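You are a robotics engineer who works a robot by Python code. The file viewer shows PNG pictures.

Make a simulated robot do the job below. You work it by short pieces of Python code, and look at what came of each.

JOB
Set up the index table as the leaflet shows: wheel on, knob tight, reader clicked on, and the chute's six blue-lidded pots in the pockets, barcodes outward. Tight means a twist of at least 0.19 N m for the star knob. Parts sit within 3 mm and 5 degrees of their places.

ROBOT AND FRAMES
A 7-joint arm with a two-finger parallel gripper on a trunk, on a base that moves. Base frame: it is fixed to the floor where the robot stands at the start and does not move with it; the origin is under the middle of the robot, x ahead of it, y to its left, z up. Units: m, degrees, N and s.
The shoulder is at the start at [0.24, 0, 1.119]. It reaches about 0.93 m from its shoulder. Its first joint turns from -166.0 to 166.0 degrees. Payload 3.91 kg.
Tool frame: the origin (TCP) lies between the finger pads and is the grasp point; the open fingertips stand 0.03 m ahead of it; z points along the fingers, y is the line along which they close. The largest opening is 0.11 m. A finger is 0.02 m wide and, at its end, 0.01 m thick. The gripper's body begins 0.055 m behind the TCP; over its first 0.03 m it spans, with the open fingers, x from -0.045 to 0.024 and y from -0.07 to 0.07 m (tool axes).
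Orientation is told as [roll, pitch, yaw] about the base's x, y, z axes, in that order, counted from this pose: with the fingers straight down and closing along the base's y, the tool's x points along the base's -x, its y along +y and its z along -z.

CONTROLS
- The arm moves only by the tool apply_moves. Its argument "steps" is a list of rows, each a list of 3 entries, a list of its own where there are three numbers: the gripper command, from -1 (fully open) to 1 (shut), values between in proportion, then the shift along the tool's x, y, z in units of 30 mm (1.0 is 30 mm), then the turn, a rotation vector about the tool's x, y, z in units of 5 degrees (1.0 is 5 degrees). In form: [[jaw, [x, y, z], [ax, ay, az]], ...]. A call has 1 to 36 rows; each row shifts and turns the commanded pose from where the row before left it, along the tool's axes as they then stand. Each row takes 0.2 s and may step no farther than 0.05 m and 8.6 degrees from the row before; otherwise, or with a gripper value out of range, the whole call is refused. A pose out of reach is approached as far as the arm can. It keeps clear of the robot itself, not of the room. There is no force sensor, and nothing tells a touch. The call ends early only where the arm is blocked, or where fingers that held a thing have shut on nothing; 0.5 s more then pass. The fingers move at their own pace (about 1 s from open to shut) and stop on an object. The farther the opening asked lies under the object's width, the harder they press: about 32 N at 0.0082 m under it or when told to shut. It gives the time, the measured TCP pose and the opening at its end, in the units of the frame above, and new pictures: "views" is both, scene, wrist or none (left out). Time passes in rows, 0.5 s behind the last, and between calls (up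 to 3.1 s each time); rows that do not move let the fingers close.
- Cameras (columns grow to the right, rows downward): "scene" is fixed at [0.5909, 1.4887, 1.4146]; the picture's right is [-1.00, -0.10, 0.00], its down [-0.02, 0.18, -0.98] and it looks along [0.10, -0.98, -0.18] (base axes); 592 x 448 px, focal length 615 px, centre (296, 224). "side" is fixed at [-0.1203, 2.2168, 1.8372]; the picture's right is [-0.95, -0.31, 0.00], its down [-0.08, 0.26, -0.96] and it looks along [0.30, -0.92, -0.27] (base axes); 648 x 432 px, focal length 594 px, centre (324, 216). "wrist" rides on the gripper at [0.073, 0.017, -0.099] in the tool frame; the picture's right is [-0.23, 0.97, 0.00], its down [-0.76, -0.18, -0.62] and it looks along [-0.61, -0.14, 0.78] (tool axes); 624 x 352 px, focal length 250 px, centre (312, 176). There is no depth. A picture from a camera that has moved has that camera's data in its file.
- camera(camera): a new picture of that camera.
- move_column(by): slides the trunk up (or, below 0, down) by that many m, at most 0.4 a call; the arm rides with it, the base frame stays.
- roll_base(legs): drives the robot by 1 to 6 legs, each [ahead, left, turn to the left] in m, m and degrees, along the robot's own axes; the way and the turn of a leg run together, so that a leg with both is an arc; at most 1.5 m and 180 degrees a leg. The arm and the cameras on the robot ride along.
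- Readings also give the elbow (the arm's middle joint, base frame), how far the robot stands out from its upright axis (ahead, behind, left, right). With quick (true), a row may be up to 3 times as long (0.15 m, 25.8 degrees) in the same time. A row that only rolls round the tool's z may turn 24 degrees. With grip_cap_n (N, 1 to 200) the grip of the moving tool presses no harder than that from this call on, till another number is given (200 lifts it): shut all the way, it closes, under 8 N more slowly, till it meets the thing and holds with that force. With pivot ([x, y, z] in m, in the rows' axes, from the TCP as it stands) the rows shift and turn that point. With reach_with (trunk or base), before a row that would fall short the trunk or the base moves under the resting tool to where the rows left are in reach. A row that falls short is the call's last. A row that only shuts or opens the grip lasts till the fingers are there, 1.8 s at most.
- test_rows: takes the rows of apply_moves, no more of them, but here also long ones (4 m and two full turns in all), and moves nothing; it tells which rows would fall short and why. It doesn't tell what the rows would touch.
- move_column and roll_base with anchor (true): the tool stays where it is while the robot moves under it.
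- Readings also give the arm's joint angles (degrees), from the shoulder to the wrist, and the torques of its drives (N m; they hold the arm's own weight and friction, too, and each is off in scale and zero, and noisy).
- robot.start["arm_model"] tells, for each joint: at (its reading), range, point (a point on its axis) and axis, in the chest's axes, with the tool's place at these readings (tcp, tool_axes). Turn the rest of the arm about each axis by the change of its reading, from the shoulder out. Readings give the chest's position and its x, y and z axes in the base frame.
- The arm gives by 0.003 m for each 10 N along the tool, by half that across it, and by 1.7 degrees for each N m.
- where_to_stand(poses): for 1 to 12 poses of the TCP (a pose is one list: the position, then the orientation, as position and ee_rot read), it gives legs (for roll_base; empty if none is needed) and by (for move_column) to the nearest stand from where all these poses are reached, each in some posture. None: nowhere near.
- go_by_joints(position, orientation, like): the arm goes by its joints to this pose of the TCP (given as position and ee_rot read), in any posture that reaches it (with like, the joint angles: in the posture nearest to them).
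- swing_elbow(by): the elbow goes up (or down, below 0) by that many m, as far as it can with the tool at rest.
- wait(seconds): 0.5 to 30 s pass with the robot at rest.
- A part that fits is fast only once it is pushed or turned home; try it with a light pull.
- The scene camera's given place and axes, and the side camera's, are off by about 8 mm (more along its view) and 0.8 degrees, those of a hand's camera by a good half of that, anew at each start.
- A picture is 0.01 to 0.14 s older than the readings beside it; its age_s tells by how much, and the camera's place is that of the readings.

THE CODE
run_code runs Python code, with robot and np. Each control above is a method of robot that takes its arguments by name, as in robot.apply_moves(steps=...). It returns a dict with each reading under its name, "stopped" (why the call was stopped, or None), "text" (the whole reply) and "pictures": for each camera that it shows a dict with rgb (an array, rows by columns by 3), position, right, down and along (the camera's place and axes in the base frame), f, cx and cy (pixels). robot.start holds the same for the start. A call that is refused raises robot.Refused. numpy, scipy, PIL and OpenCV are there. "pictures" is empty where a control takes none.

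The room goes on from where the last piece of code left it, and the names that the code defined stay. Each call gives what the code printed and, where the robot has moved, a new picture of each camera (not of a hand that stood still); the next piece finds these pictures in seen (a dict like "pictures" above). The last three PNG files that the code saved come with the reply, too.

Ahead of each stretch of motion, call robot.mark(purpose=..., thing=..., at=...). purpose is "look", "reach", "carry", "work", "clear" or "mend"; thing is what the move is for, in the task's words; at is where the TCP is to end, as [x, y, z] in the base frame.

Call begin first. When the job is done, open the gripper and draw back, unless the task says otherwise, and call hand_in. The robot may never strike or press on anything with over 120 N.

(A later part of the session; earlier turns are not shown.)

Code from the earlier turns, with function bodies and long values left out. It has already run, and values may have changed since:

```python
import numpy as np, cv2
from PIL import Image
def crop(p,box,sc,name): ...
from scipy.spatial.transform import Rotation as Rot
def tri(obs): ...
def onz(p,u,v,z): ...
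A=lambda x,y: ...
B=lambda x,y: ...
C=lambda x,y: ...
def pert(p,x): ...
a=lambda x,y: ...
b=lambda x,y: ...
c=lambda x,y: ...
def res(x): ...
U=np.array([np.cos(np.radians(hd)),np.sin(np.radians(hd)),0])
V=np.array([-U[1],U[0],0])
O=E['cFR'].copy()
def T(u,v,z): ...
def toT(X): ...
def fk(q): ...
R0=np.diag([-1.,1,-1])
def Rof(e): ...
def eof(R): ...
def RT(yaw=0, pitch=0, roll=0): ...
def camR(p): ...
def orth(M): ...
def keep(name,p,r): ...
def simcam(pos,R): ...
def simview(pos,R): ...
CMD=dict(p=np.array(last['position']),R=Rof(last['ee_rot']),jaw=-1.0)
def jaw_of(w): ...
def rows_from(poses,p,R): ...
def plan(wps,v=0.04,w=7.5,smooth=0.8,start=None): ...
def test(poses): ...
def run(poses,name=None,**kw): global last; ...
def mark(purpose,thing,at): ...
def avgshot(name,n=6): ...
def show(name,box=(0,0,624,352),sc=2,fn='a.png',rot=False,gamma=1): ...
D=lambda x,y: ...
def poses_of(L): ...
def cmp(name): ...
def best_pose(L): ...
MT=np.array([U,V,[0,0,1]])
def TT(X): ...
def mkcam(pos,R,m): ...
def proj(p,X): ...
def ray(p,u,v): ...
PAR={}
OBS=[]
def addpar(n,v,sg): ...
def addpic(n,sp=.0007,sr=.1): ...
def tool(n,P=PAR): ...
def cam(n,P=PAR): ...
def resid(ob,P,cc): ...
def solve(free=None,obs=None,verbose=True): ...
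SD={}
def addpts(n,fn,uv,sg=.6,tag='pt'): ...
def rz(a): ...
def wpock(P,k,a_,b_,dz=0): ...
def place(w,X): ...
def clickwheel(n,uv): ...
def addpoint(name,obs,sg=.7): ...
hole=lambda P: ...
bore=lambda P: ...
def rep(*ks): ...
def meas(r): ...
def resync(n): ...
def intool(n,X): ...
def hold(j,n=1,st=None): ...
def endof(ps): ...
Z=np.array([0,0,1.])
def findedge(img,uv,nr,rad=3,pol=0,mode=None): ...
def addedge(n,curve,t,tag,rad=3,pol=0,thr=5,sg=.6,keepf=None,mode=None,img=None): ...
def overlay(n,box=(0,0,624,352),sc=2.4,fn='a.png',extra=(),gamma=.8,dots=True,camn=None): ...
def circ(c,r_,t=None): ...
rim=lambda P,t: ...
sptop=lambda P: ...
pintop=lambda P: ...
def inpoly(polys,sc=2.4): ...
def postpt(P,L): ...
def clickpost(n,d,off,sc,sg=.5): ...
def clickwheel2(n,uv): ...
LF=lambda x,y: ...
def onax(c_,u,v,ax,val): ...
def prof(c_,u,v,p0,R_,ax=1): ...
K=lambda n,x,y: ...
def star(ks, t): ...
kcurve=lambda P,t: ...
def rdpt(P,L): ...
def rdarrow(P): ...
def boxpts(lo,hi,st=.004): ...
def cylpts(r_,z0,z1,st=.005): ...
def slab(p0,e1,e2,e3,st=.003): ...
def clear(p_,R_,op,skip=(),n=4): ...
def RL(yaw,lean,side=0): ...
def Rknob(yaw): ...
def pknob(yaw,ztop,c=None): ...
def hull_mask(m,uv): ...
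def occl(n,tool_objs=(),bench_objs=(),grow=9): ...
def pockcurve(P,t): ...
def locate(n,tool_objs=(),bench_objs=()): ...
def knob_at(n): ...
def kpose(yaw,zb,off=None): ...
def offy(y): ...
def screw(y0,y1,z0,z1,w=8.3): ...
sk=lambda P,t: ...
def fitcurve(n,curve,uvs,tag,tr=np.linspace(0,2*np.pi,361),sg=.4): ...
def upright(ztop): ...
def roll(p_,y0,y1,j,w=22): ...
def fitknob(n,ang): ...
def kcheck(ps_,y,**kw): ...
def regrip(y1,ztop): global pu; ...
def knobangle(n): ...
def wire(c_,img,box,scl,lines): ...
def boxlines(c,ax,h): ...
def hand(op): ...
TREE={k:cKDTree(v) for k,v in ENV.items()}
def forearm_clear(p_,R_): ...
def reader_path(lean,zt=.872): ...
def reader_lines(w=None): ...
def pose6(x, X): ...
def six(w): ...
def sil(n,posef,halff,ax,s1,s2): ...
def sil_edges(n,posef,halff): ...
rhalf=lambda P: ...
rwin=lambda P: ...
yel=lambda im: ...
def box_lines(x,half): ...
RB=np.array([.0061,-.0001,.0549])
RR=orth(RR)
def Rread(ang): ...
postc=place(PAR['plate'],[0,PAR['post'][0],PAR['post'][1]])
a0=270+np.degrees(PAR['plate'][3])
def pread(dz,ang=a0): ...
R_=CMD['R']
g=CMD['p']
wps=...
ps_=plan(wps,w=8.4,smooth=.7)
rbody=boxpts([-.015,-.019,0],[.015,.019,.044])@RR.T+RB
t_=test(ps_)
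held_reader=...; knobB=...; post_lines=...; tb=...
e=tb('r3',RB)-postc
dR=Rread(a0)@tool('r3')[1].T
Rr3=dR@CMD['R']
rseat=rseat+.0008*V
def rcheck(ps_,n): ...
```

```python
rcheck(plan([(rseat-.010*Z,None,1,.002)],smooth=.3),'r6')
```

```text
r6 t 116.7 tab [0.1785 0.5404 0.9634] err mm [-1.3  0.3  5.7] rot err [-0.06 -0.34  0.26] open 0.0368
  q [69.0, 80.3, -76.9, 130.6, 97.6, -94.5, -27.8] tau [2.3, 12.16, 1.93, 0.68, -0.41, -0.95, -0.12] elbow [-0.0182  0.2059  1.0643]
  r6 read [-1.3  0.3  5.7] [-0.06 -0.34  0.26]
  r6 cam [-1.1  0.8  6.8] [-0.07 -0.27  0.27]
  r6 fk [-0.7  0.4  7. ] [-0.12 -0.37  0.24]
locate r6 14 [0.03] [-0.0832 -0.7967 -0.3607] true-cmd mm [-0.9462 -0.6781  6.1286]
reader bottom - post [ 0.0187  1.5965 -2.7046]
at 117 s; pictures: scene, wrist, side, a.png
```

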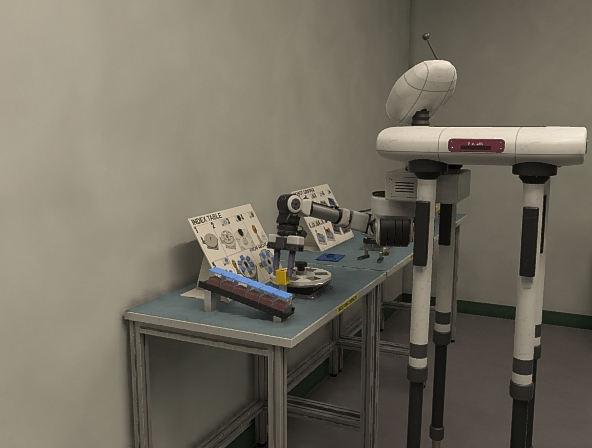

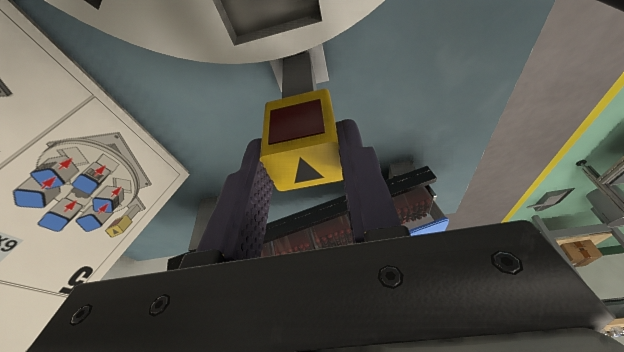

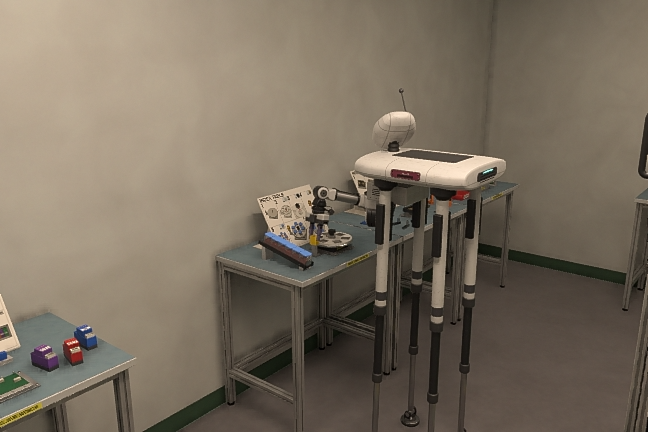

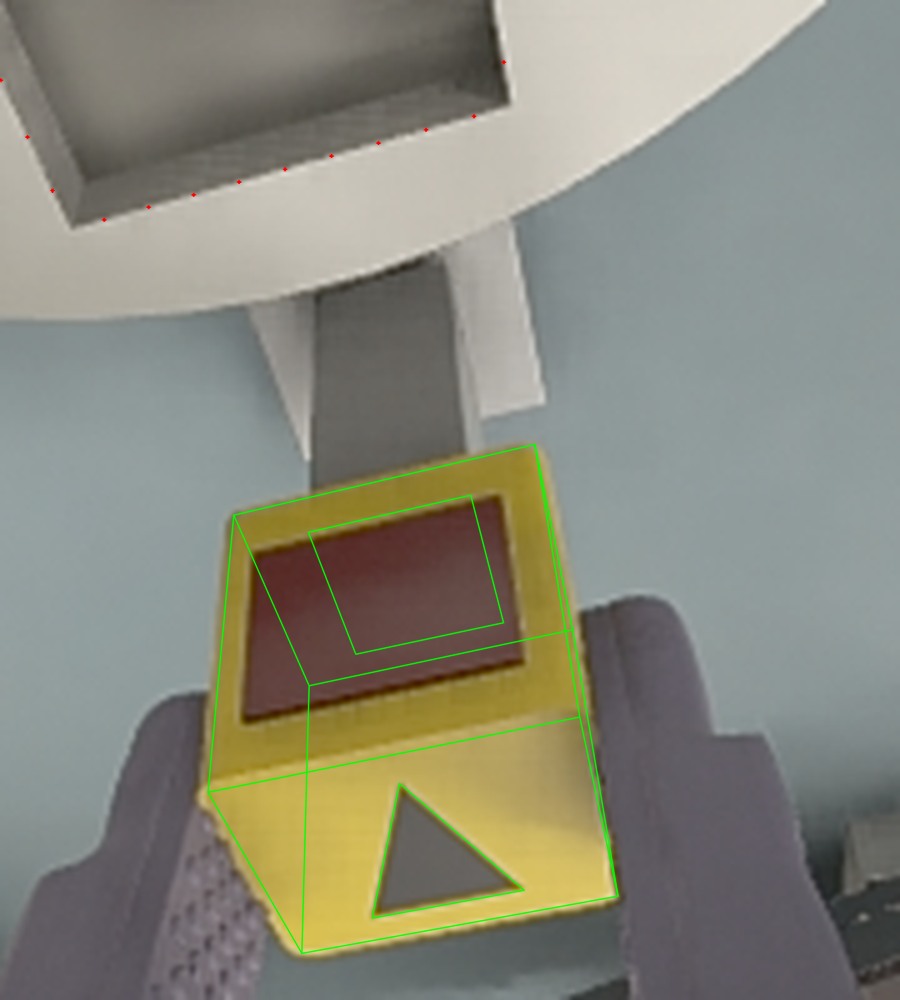

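```python
rcheck(plan([(rseat-.0012*Z,None,1,.003)],smooth=.3),'r7')
```

```text
r7 t 117.7 tab [0.1786 0.5404 0.9634] err mm [-1.2  0.3 -3.1] rot err [-0.12 -0.21  0.29] open 0.0368
  q [69.0, 80.3, -76.7, 130.7, 97.7, -94.7, -27.7] tau [1.63, 14.9, 10.61, -0.25, 0.02, -0.04, -0.14] elbow [-0.0182  0.2059  1.0643]
  r7 read [-1.2  0.3 -3.1] [-0.12 -0.21  0.29]
  r7 cam [-1.   0.9 -2. ] [-0.1  -0.18  0.28]
  r7 fk [-1.1 -0.2 -3.5] [-0.17 -0.27  0.26]
locate r7 14 [0.04] [ 0.1186 -0.5157 -0.0042] true-cmd mm [-0.8332 -0.5231 -2.8858]
reader bottom - post [ 0.0573  1.6731 -2.9285]
at 118 s; pictures: scene, wrist, side, a.png
```

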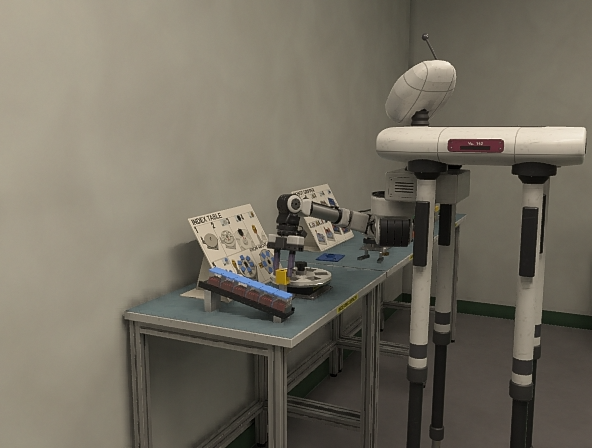

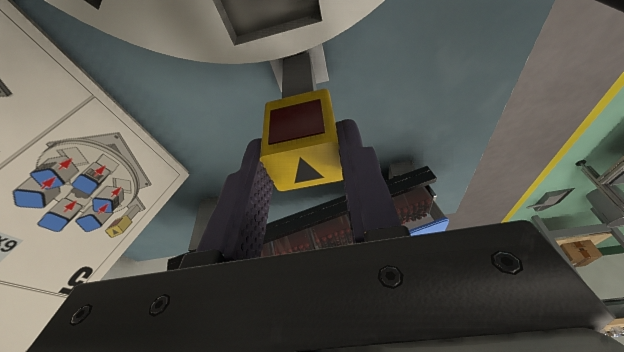

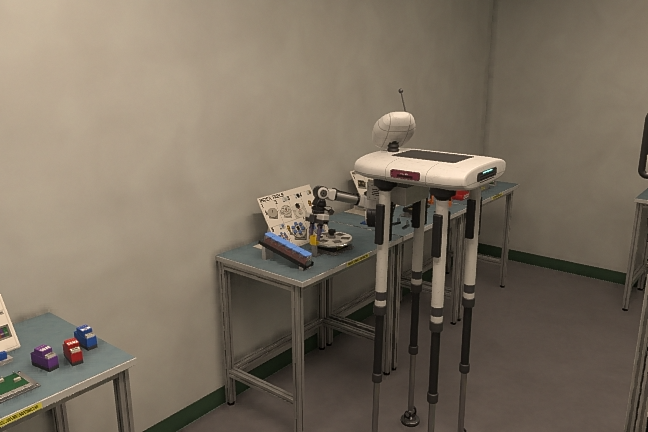

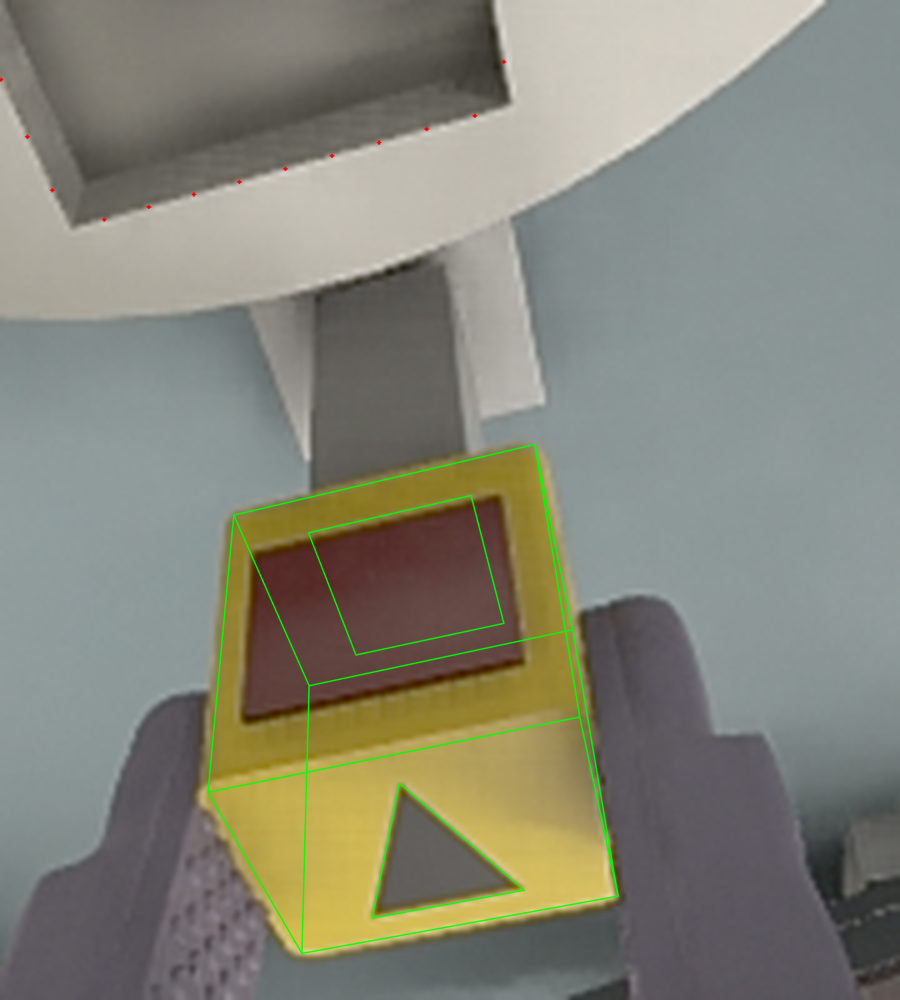

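```python
print('rail R low end',toT(tri([K('k5',1170,316),(cam('r3'),429.5,163.5),(cam('r5'),437.5,178.5)])[0]))
# chute: top lid centre u,v,z, yaw, slope ; lid: pitch, half length, half width, corner radius
addpar('chute',[.314,.7155,.977,0,np.radians(13)],[.01,.01,.01,.03,.05]);addpar('lid',[.045,.022,.021,.006],[.003,.002,.002,.003])
def chR(c):return rz(c[3])@Rot.from_euler('y',-c[4]).as_matrix()
def rrect(hx,hy,r_,t):
    t=np.asarray(t,float)%8;i=np.floor(t).astype(int);f=t-i;q=i//2;sx=np.array([1,-1,-1,1])[q];sy=np.array([1,1,-1,-1])[q];q2=(q+1)%4;sx2=np.array([1,-1,-1,1])[q2];sy2=np.array([1,1,-1,-1])[q2]
    an=np.radians(90*(q+np.where(i%2==0,f,1)));g=np.where(i%2==0,0,f)
    return np.stack([(sx*(1-g)+sx2*g)*(hx-r_)+r_*np.cos(an),(sy*(1-g)+sy2*g)*(hy-r_)+r_*np.sin(an),0*t],-1)
def lidcurve(k,dz=0):return lambda P,t:(rrect(*P['lid'][1:4],t)+[-k*P['lid'][0],0,dz])@chR(P['chute']).T+P['chute'][:3]
t8=np.linspace(0,8,65)
ims=[overlay(n,b_,3.6,None,extra=[lidcurve(k)(PAR,t8) for k in range(6)],dots=False,gamma=.7) for n,b_ in[('k1',(260,0,470,140)),('k2',(0,20,210,160)),('k5',(300,115,510,255)),('r3',(250,120,460,260))]]
Image.fromarray(np.vstack([np.hstack(ims[:2]),np.hstack(ims[2:])])).save('a.png')
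show('r1',(0,190,170,352),6,'b.png',gamma=.55)
```

```text
rail R low end [0.0633 0.6929 0.8756]
at 118 s; pictures: a.png, b.png
```

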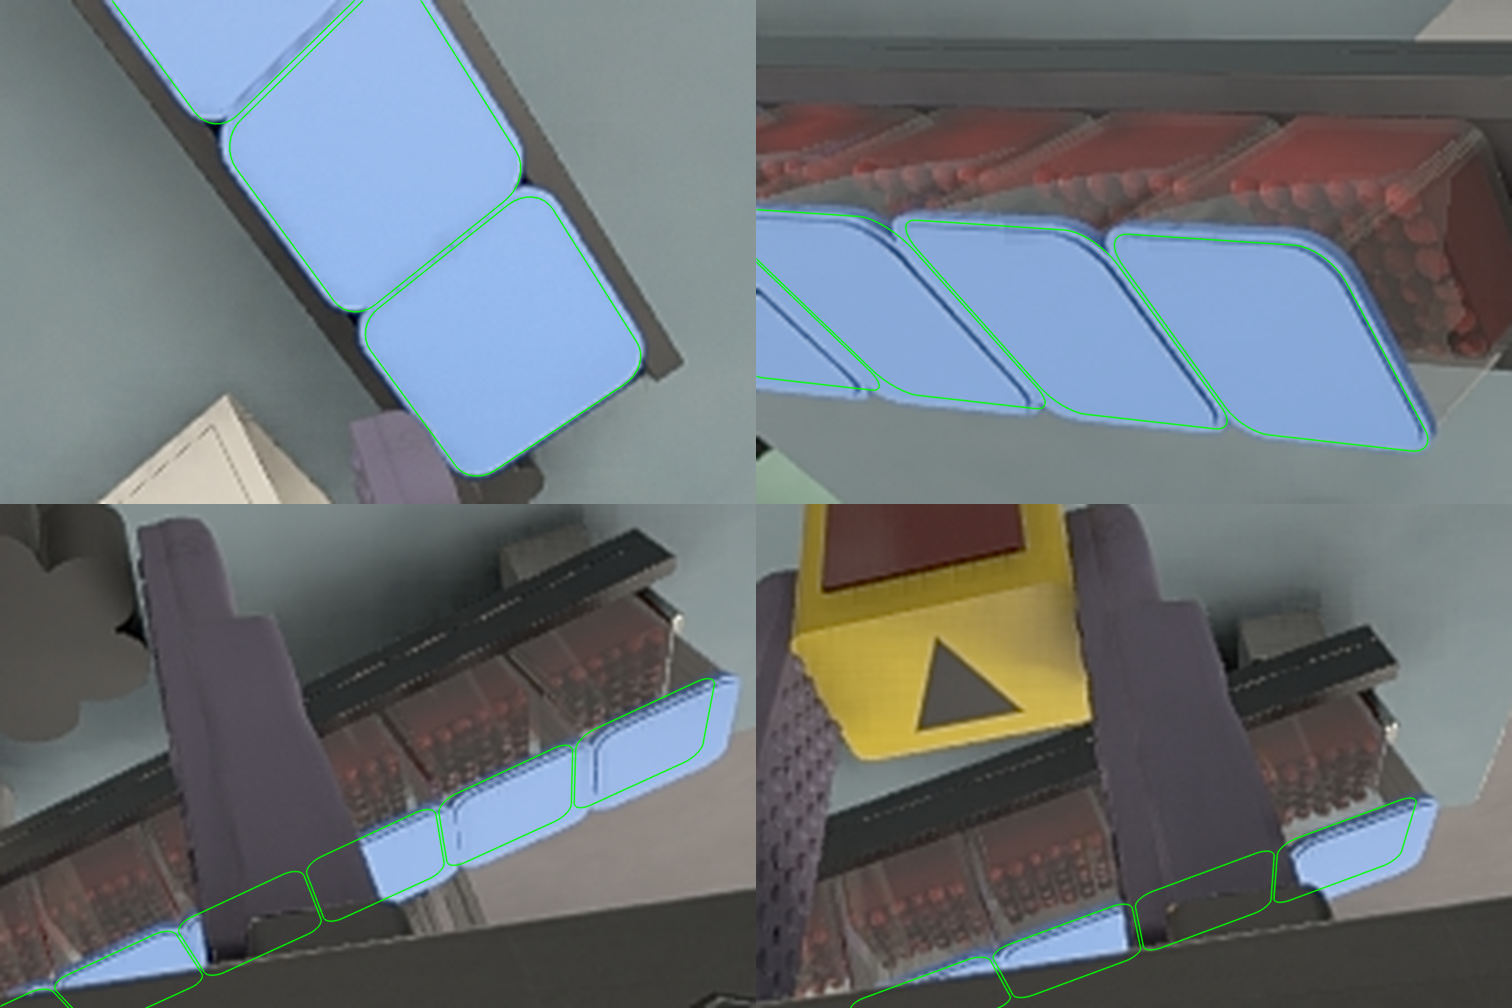

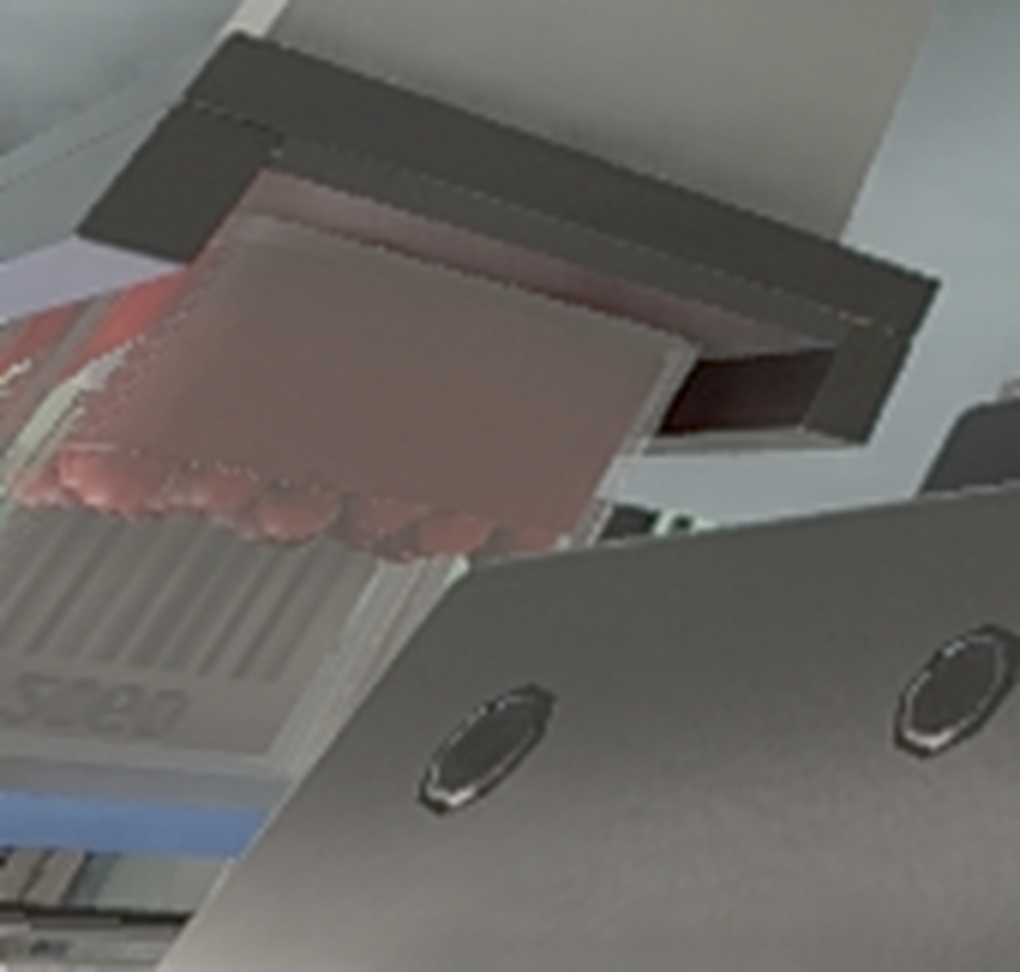

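```python
blue=lambda im:im[...,2]-im[...,0]
PAR['lid'][:]=[.0457,.0228,.0218,.006];PAR['chute'][3]=np.radians(-1.4)
ts_=np.r_[np.linspace(1.1,1.9,4),np.linspace(5.1,5.9,4)];tfar=np.r_[np.linspace(6.2,8.8,12)];tnear=np.linspace(2.2,4.8,12);tl_=np.linspace(1.1,1.9,4);tr_=tl_+4;tc_=np.array([.6,2.4,4.6,6.4])
for it in range(3):
    for k in range(3):addedge('k1',lidcurve(k),np.r_[ts_,tc_,tfar] if k==0 else np.r_[ts_,tc_],'lid%d'%k,rad=3,thr=10,sg=.5)
    for k in range(4):addedge('k2',lidcurve(k),np.r_[tr_,4.7,6.3],'lid%d'%k,rad=3,thr=6,mode=lambda im:im[...,2],sg=.5)
    for n,k in[('k5',4),('k5',5),('r3',5)]:addedge(n,lidcurve(k),np.r_[tl_,np.linspace(2.2,3.9,6)] if k==5 else tl_,'lid%d'%k,rad=3,thr=6,mode=lambda im:im[...,2],sg=.5,keepf=occl(n))
    lo=[ob for ob in OBS if ob[5].startswith('lid')];solve(['chute','lid'],lo,verbose=it==2)
rep('chute','lid');print(np.degrees(PAR['chute'][3:]))
CR=chR(PAR['chute']);inch=lambda X:(np.asarray(X)-PAR['chute'][:3])@CR
R1=lambda x,y:(cam('r1'),x/6,190+y/6)
for nm,obs in dict(railLtop=[K('k2',524,96),K('k3',160,460),R1(77,232)],floorL=[K('k3',270,424),K('k4',150,536),R1(280,138),K('k2',553,108)],railRtop=[K('k2',584,299),R1(866,442),K('k0',1462,452)],railLin=[K('k3',218,489),K('k4',62,636),K('k2',533,126)],potRbot=[K('k3',403,572),R1(702,347),K('k2',526,250)]).items():
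    X,e=tri(obs);print(nm,inch(toT(X)),np.round(max(e),4))
print('low rail',inch([0.0633,0.6929,0.8756]))
show('r1',(0,260,90,352),8,'b.png',gamma=.55,rot=True)
Rp=MT.T@CR@R0
def pgrip(k,lat=0):return TT(PAR['chute'][:3]+CR@[-k*PAR['lid'][0],lat,.006])
jp=jaw_of(.064)
ps_=[(CMD['p']-.0016*Z,CMD['R'],1)];ps_+=hold(jp,1,ps_[-1])
ps_+=plan([(CMD['p']-.045*CMD['R'][:,2],None,jp,.025),(T(.23,.63,1.06),RL(50,13)),(pgrip(0)-.075*Rp[:,2],Rp),(pgrip(0)-.045*Rp[:,2],Rp,jp,.02)],start=endof(ps_),w=8.4,smooth=.7)
print(sorted([clear(p_,R_,.064,skip=('reader',))[0] for p_,R_,j in ps_])[:3],clear(pgrip(0),Rp,.064));test(ps_)
```

```text
cost 4.4 [('k1', 'lid0', 24, 0.22), ('k1', 'lid1', 10, 0.14), ('k1', 'lid2', 4, 0.15), ('k2', 'lid0', 6, 0.12), ('k2', 'lid1', 6, 0.1), ('k2', 'lid2', 6, 0.17), ('k2', 'lid3', 4, 0.13), ('k5', 'lid4', 4, 0.03), ('k5', 'lid5', 10, 0.1), ('r3', 'lid5', 8, 0.14)]
chute [0.3132 0.7158 0.9768 0.0035 0.2099] +- [0.0002 0.0001 0.0002 0.0013 0.0011]
lid [0.0455 0.023  0.022  0.0076] +- [0.0001 0.0003 0.0001 0.0005]
[ 0.1988 12.0258]
railLtop [ 0.0428  0.0314 -0.0421] 0.0005
floorL [ 0.044   0.0245 -0.0529] 0.0006
railRtop [ 0.0425 -0.031  -0.0414] 0.0019
railLin [ 0.0432  0.0244 -0.0416] 0.0002
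potRbot [ 0.0203 -0.0199 -0.0505] 0.0011
low rail [-0.2656 -0.022  -0.0469]
[(22.6, 'fing', 'pots'), (29.0, 'fing', 'pots'), (44.9, 'fing', 'pots')] [(9.2, 'fing', 'pots'), (17.0, 'fing', 'chute'), (inf, 'body', 'chute'), (inf, 'body', 'leaf')]
18 rows: every row is in reach
at 118 s; pictures: scene, wrist, side, b.png
```

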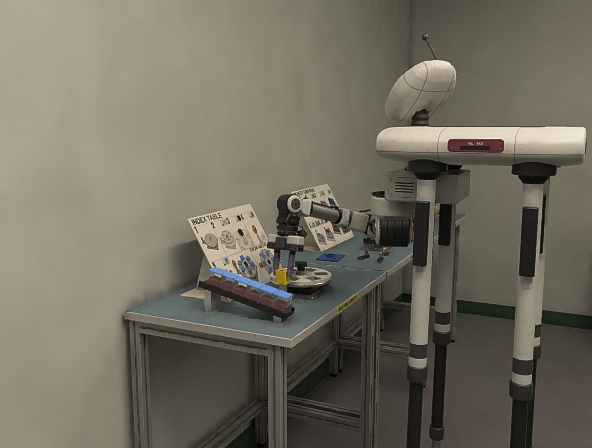

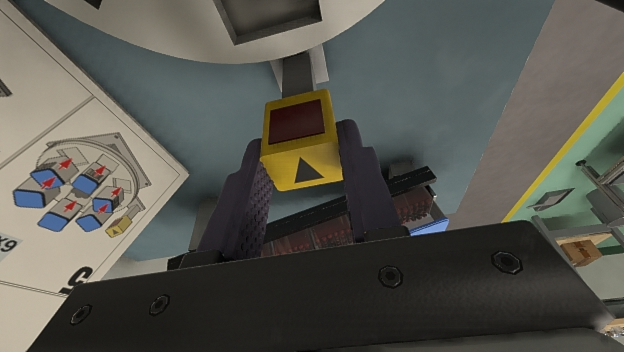

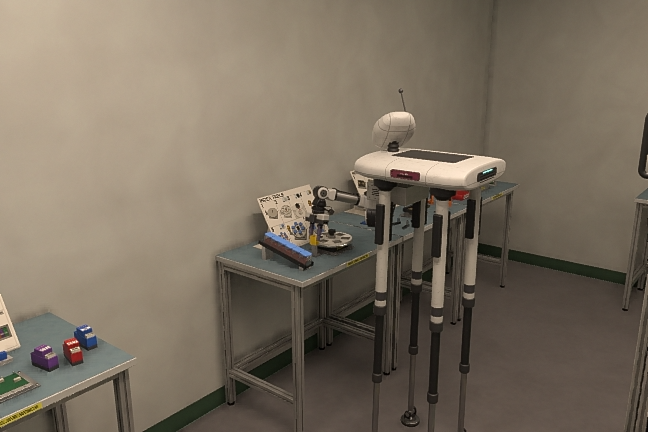

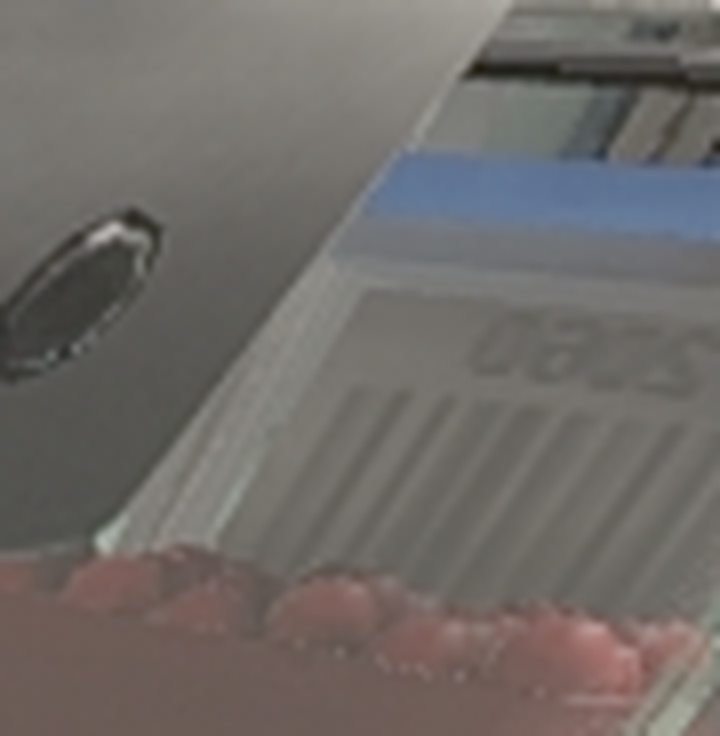

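```python
mark("reach","blue-lidded pot",pgrip(0))
r=run(ps_,'p0a');cmp('p0a');avgshot('p0a',3);addpic('p0a');print(r['text'])
overlay('p0a',extra=[lidcurve(k)(PAR,t8) for k in range(4)],gamma=1)
crop(robot.camera(camera='scene')['pictures']['scene'],(235,235,345,310),10,'b.png')
```

```text
p0a t 122.4 tab [0.3007 0.7154 1.0256] err mm [-1.9  0.4 -1.1] rot err [-0.3   0.03  0.6 ] open 0.0639
  q [31.5, 104.4, -84.1, 105.7, 93.7, -88.7, 74.9] tau [1.62, 16.43, 9.35, -1.21, -0.16, -0.06, -0.1] elbow [0.1361 0.3764 1.2078]
  p0a read [-1.9  0.4 -1.1] [-0.3   0.03  0.6 ]
  p0a cam [ 0.1  2.7 -0.3] [-0.27  0.04  0.49]
  p0a fk [-1.   1.5 -1.4] [-0.26  0.    0.63]
time: 122.4
position: [0.9847, -0.3098, 1.0256]
ee_rot: [-0.3, -12.1, -19.4]
opening: 0.0639
joint angles: [31.5, 104.4, -84.1, 105.7, 93.7, -88.7, 74.9]
joint torques: [1.62, 16.43, 9.35, -1.21, -0.16, -0.06, -0.1]
elbow: [0.7129, -0.5708, 1.2078]
joints allow a turn about the tool's z of: [100.0, -240.0]
trunk travel left (down, up): [-0.628, 0.054]
robot x, y, heading: [0.2424, -0.2384, -19.7]
stands out: [0.755, 0.34, 0.34, 0.34]
chest position: [0.374, -0.2882, 1.1131]
chest axes: [[0.9418, -0.3362, 0.0], [0.3362, 0.9418, 0.0], [0.0, 0.0, 1.0]]
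at 122 s; pictures: scene, wrist, side, a.png, b.png
```

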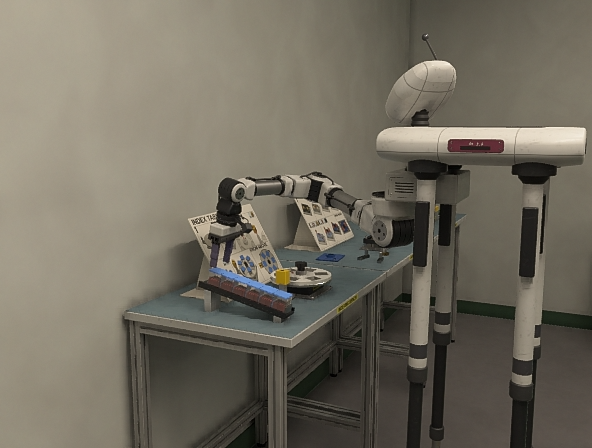

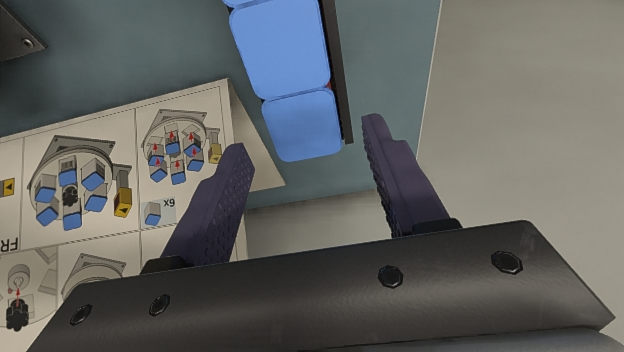

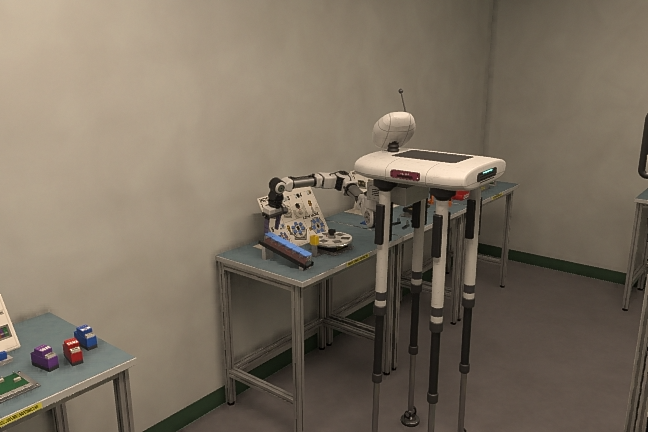

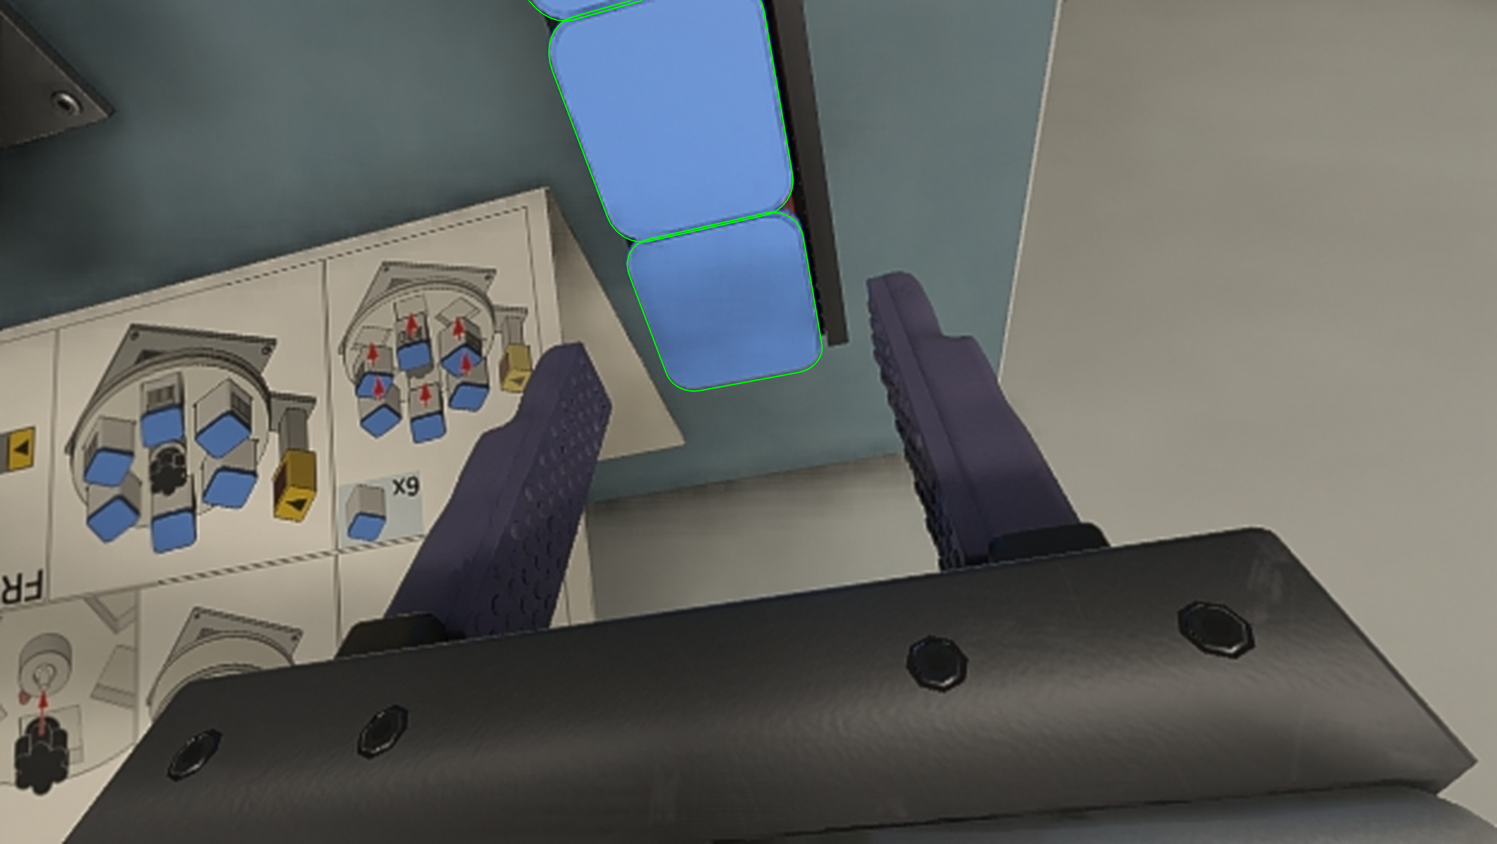

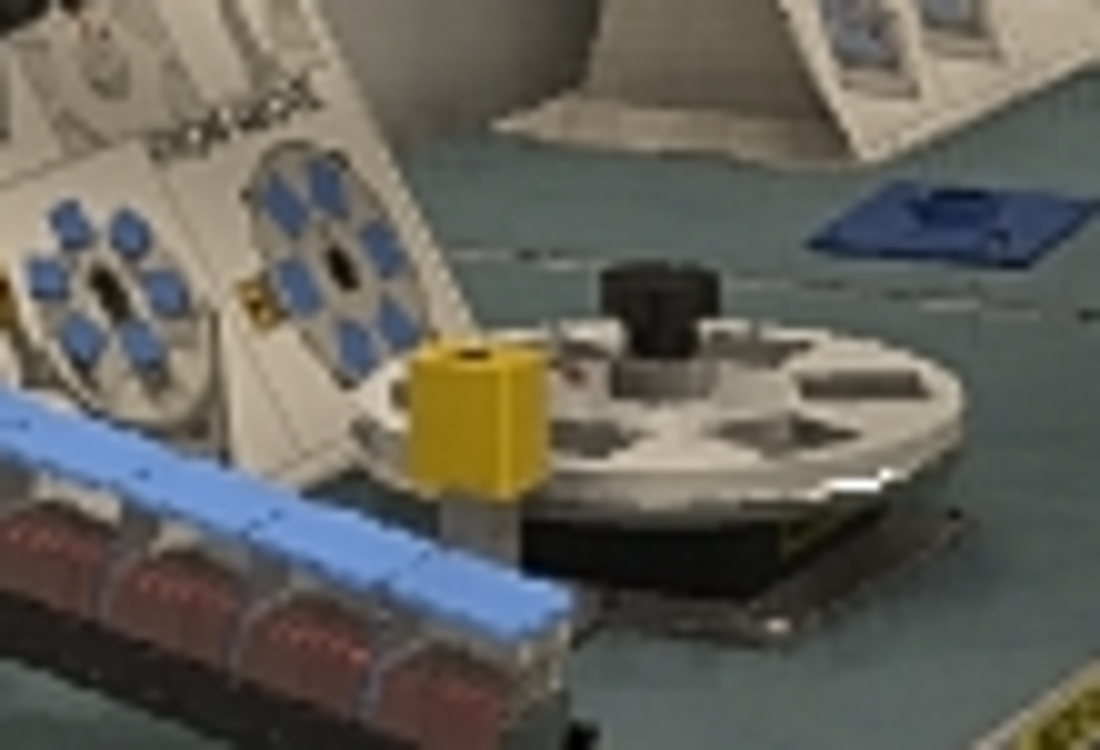

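```python
def sync(n):p_,R_=tool(n);CMD['p']=p_.copy();CMD['R']=R_.copy()
def locate_chute(n,k):
    kf=occl(n)
    for rad in(3,2):
        addedge(n,lidcurve(k),np.r_[ts_,tc_,tfar],'lid%d'%k,rad=rad,thr=8,sg=.5,keepf=kf)
        if k<5:addedge(n,lidcurve(k+1),np.r_[ts_,tc_],'lid%d'%(k+1),rad=rad,thr=8,sg=.5,keepf=kf)
        ob=[ob for ob in OBS if ob[0]==n];solve(['@'+n],ob,verbose=False)
    print('lid res',[round(float(np.std(resid(o_,PAR,{}))),2) for o_ in ob],PAR['@'+n][3:]*1e3)
locate_chute('p0a',0);solve(['chute','lid','@p0a'],[ob for ob in OBS if ob[5].startswith('lid')],verbose=False);rep('chute','lid','@p0a')
CR=chR(PAR['chute']);Rp=MT.T@CR@R0;sync('p0a')
ps_=plan([(pgrip(0),Rp,jaw_of(.056),.018)],smooth=.5);ps_+=hold(1,1,ps_[-1])
r=run(ps_,'p0b',grip_cap_n=15);addpic('p0b');assert .038<r['opening']<.047
def pocket_c(k,dz=0):return place(PAR['wheel2'],wpock(PAR,k,0,0,dz))
mark("carry","blue-lidded pot",TT(pocket_c(5,.048)))
r=run(plan([(pgrip(0)-.008*Rp[:,2]-.003*Rp[:,0],None,1,.012),(pgrip(0)-.06*Rp[:,2]-.006*Rp[:,0],None,1,.03),(T(.275,.62,1.04),RL(30,8),1)],smooth=.6,w=8.4),'p0c');avgshot('p0c',5);addpic('p0c')
overlay('p0b',(200,0,420,220),4,fn='a.png',extra=[lidcurve(k)(PAR,t8) for k in range(2)],gamma=1);show('p0c',(235,60,385,210),7,fn='b.png',gamma=.7)
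```

```text
lid res [0.19, 0.14] [ 0.2556 -0.2503  0.6331]
chute [0.3132 0.7157 0.9768 0.003  0.2097] +- [0.0002 0.0001 0.0002 0.0012 0.0011]
lid [0.0455 0.0231 0.022  0.0077] +- [0.0001 0.0002 0.0001 0.0003]
@p0a [ 0.0001 -0.0001  0.0006  0.0002 -0.0002  0.0007] +- [0.0017 0.0017 0.0015 0.0003 0.0002 0.0003]
p0b t 125.0 tab [0.3113 0.7153 0.9828] err mm [-0.8 -0.2  0.2] rot err [ 0.12 -0.24 -0.37] open 0.0428
  q [31.3, 101.3, -88.2, 105.6, 89.6, -85.4, 75.7] tau [1.4, 17.19, 9.94, -0.6, -0.18, -0.06, -0.05] elbow [0.141  0.3732 1.1855]
p0c t 127.1 tab [0.2737 0.6207 1.0391] err mm [-1.   1.1 -0.9] rot err [ 0.02 -0.1  -0.34] open 0.0428
  q [48.1, 100.7, -77.2, 113.3, 99.9, -90.9, 38.0] tau [0.1, 16.17, 9.25, -2.31, -0.02, -0.16, -0.06] elbow [0.082  0.2897 1.1876]
at 127 s; pictures: scene, wrist, side, a.png, b.png
```

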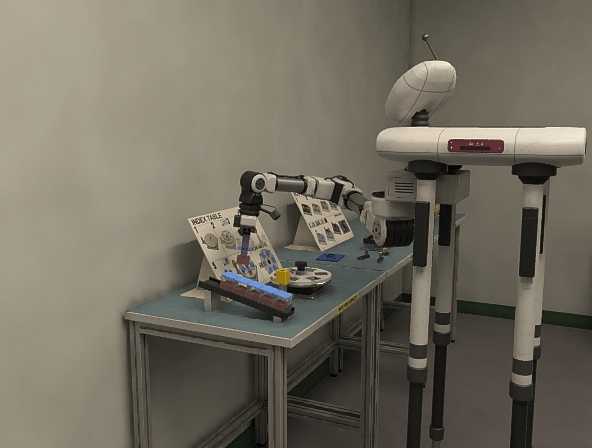

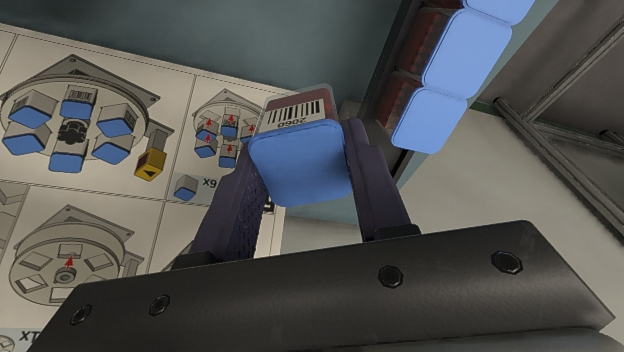

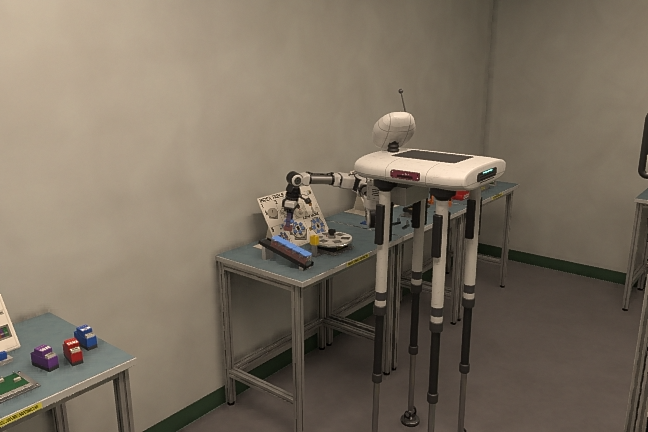

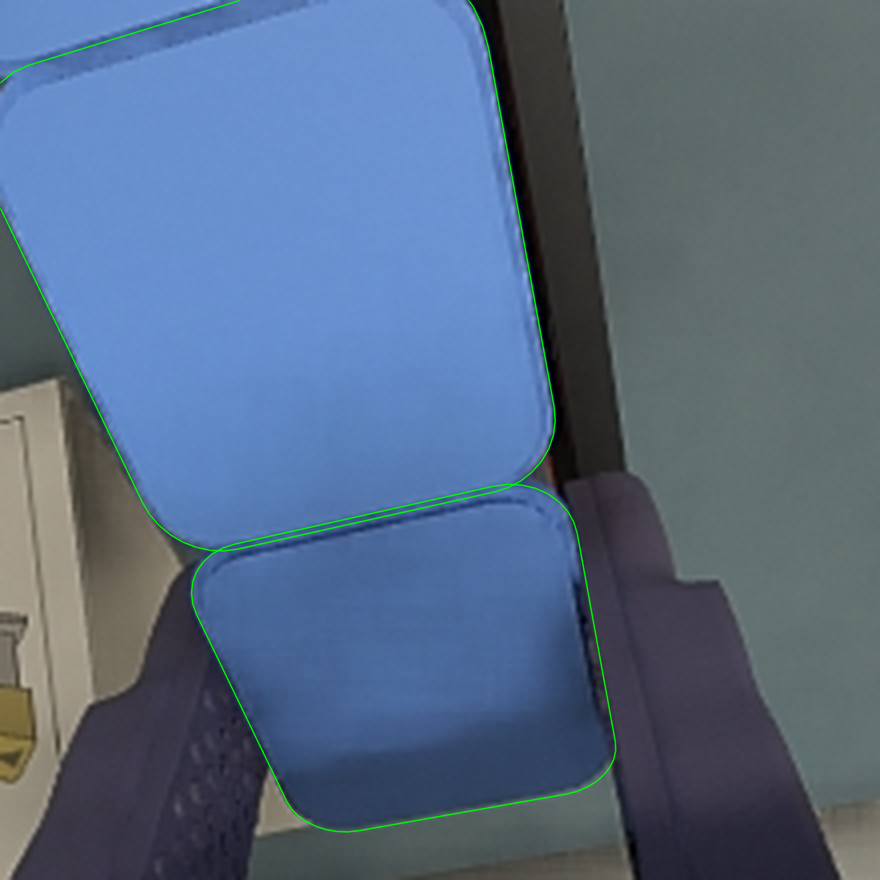

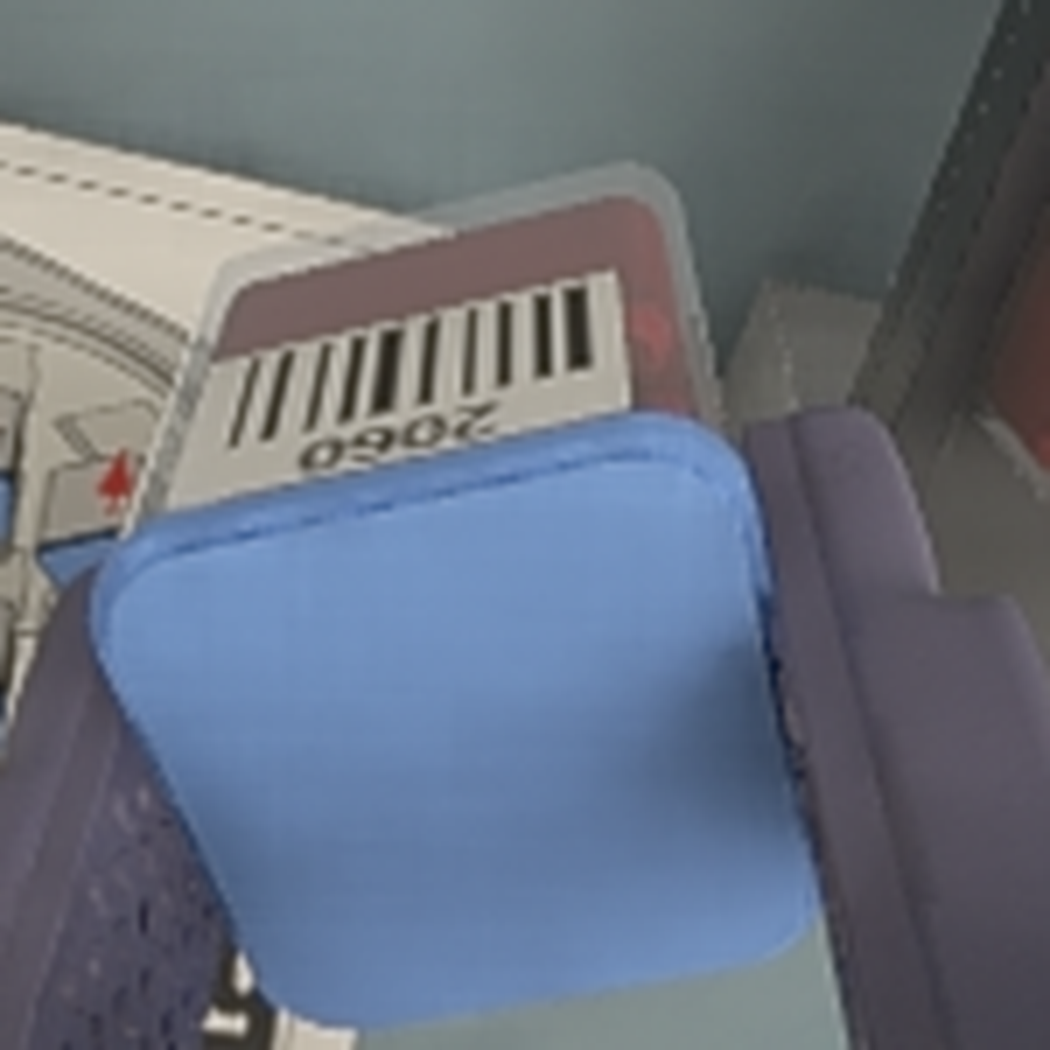

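```python
def pot_in_hand(nb,k):
    tcorn=np.r_[np.linspace(6.3,8.7,12)]
    for rad in(3,2):
        addedge(nb,lidcurve(k),tcorn,'lidh',rad=rad,thr=4,sg=.5)
        if k<5:addedge(nb,lidcurve(k+1),np.r_[ts_,tc_],'lidn',rad=rad,thr=8,sg=.5,keepf=occl(nb))
        ob=[ob for ob in OBS if ob[0]==nb];solve(['@'+nb],ob,verbose=False)
    c=intool(nb,PAR['chute'][:3]+CR@[-k*PAR['lid'][0],0,0]);R_=tool(nb)[1].T@MT.T@CR
    print('at grip: lid centre in tool',c*1e3,'turn',np.degrees(Rot.from_matrix(R_@R0.T).as_rotvec()),[round(float(np.std(resid(o_,PAR,{}))),2) for o_ in ob]);return c,R_
PC,PRt=pot_in_hand('p0b',0)
addpar('body',[.022,.021,.052,.005],[.001,.001,.0005,.002])
def hp(P,X):x=P['hp'];return np.asarray(X)@(Rot.from_rotvec(x[3:]).as_matrix()@R0).T+x[:3]
hlid=lambda P,t:hp(P,rrect(*P['lid'][1:4],t))
hbot=lambda P,t:hp(P,rrect(P['body'][0],P['body'][1],P['body'][3],t)-[0,0,P['body'][2]])
def fit_held(n,c,R_,free=('hp',),sr=.004):
    addpar('hp',np.r_[c[0],0,c[2],0,Rot.from_matrix(R_@R0.T).as_rotvec()[1],0],[.001,.0003,.0004,.003,sr,.003])
    for rad in(2.5,1.5):
        addedge('tool',hlid,np.r_[np.linspace(6.3,8.7,14),2.15,2.3,4.7,4.85],'hlid',rad=rad,thr=3,sg=.4,img=n)
        addedge('tool',hbot,np.r_[2.4,2.6,2.8,np.linspace(3.05,3.95,12),4.2,4.4],'hbot',rad=rad,thr=1.5,sg=.4,img=n)
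        ob=[ob for ob in OBS if ob[5] in('hlid','hbot')];solve(list(free),ob,verbose=False)
    print('held',PAR['hp'][:3]*1e3,np.degrees(PAR['hp'][3:]),'body',PAR['body']*1e3,'bottom',hp(PAR,[0,0,-PAR['body'][2]])*1e3,[round(float(np.std(resid(o_,PAR,{}))),2) for o_ in ob])
    OBS[:]=[o_ for o_ in OBS if o_[5] not in('hlid','hbot')]
tc=cam('tool')
for x,y in[(225,258),(420,212),(615,160),(683,200)]:print([onax(tc,235+x/7,60+y/7,2,PC[2]+h)*1e3 for h in(.05,.052)])
fit_held('p0c',PC,PRt,('hp','body'))
overlay('p0c',(235,60,385,210),7,extra=[tb('p0c',hlid(PAR,t8)),tb('p0c',hbot(PAR,t8))],gamma=.7)
```

```text
at grip: lid centre in tool [-0.2055  0.4701  7.0426] turn [ 0.1992  0.1974 -0.3269] [0.28, 0.11]
[array([ 21.4056, -18.0266,  57.0426]), array([ 20.7309, -18.5594,  59.0426])]
[array([21.3603, -0.7007, 57.0426]), array([20.685 , -0.9971, 59.0426])]
[array([21.7968, 16.1673, 57.0426]), array([21.1274, 16.1013, 59.0426])]
[array([17.2302, 21.0428, 57.0426]), array([16.4985, 21.0434, 59.0426])]
held [-0.2493  0.1925  6.9952] [0.103  0.1391 0.1027] body [21.1989 20.7282 51.7587  5.166 ] bottom [-0.1236  0.0995 58.7536] [0.37, 0.56]
at 127 s; pictures: a.png
```

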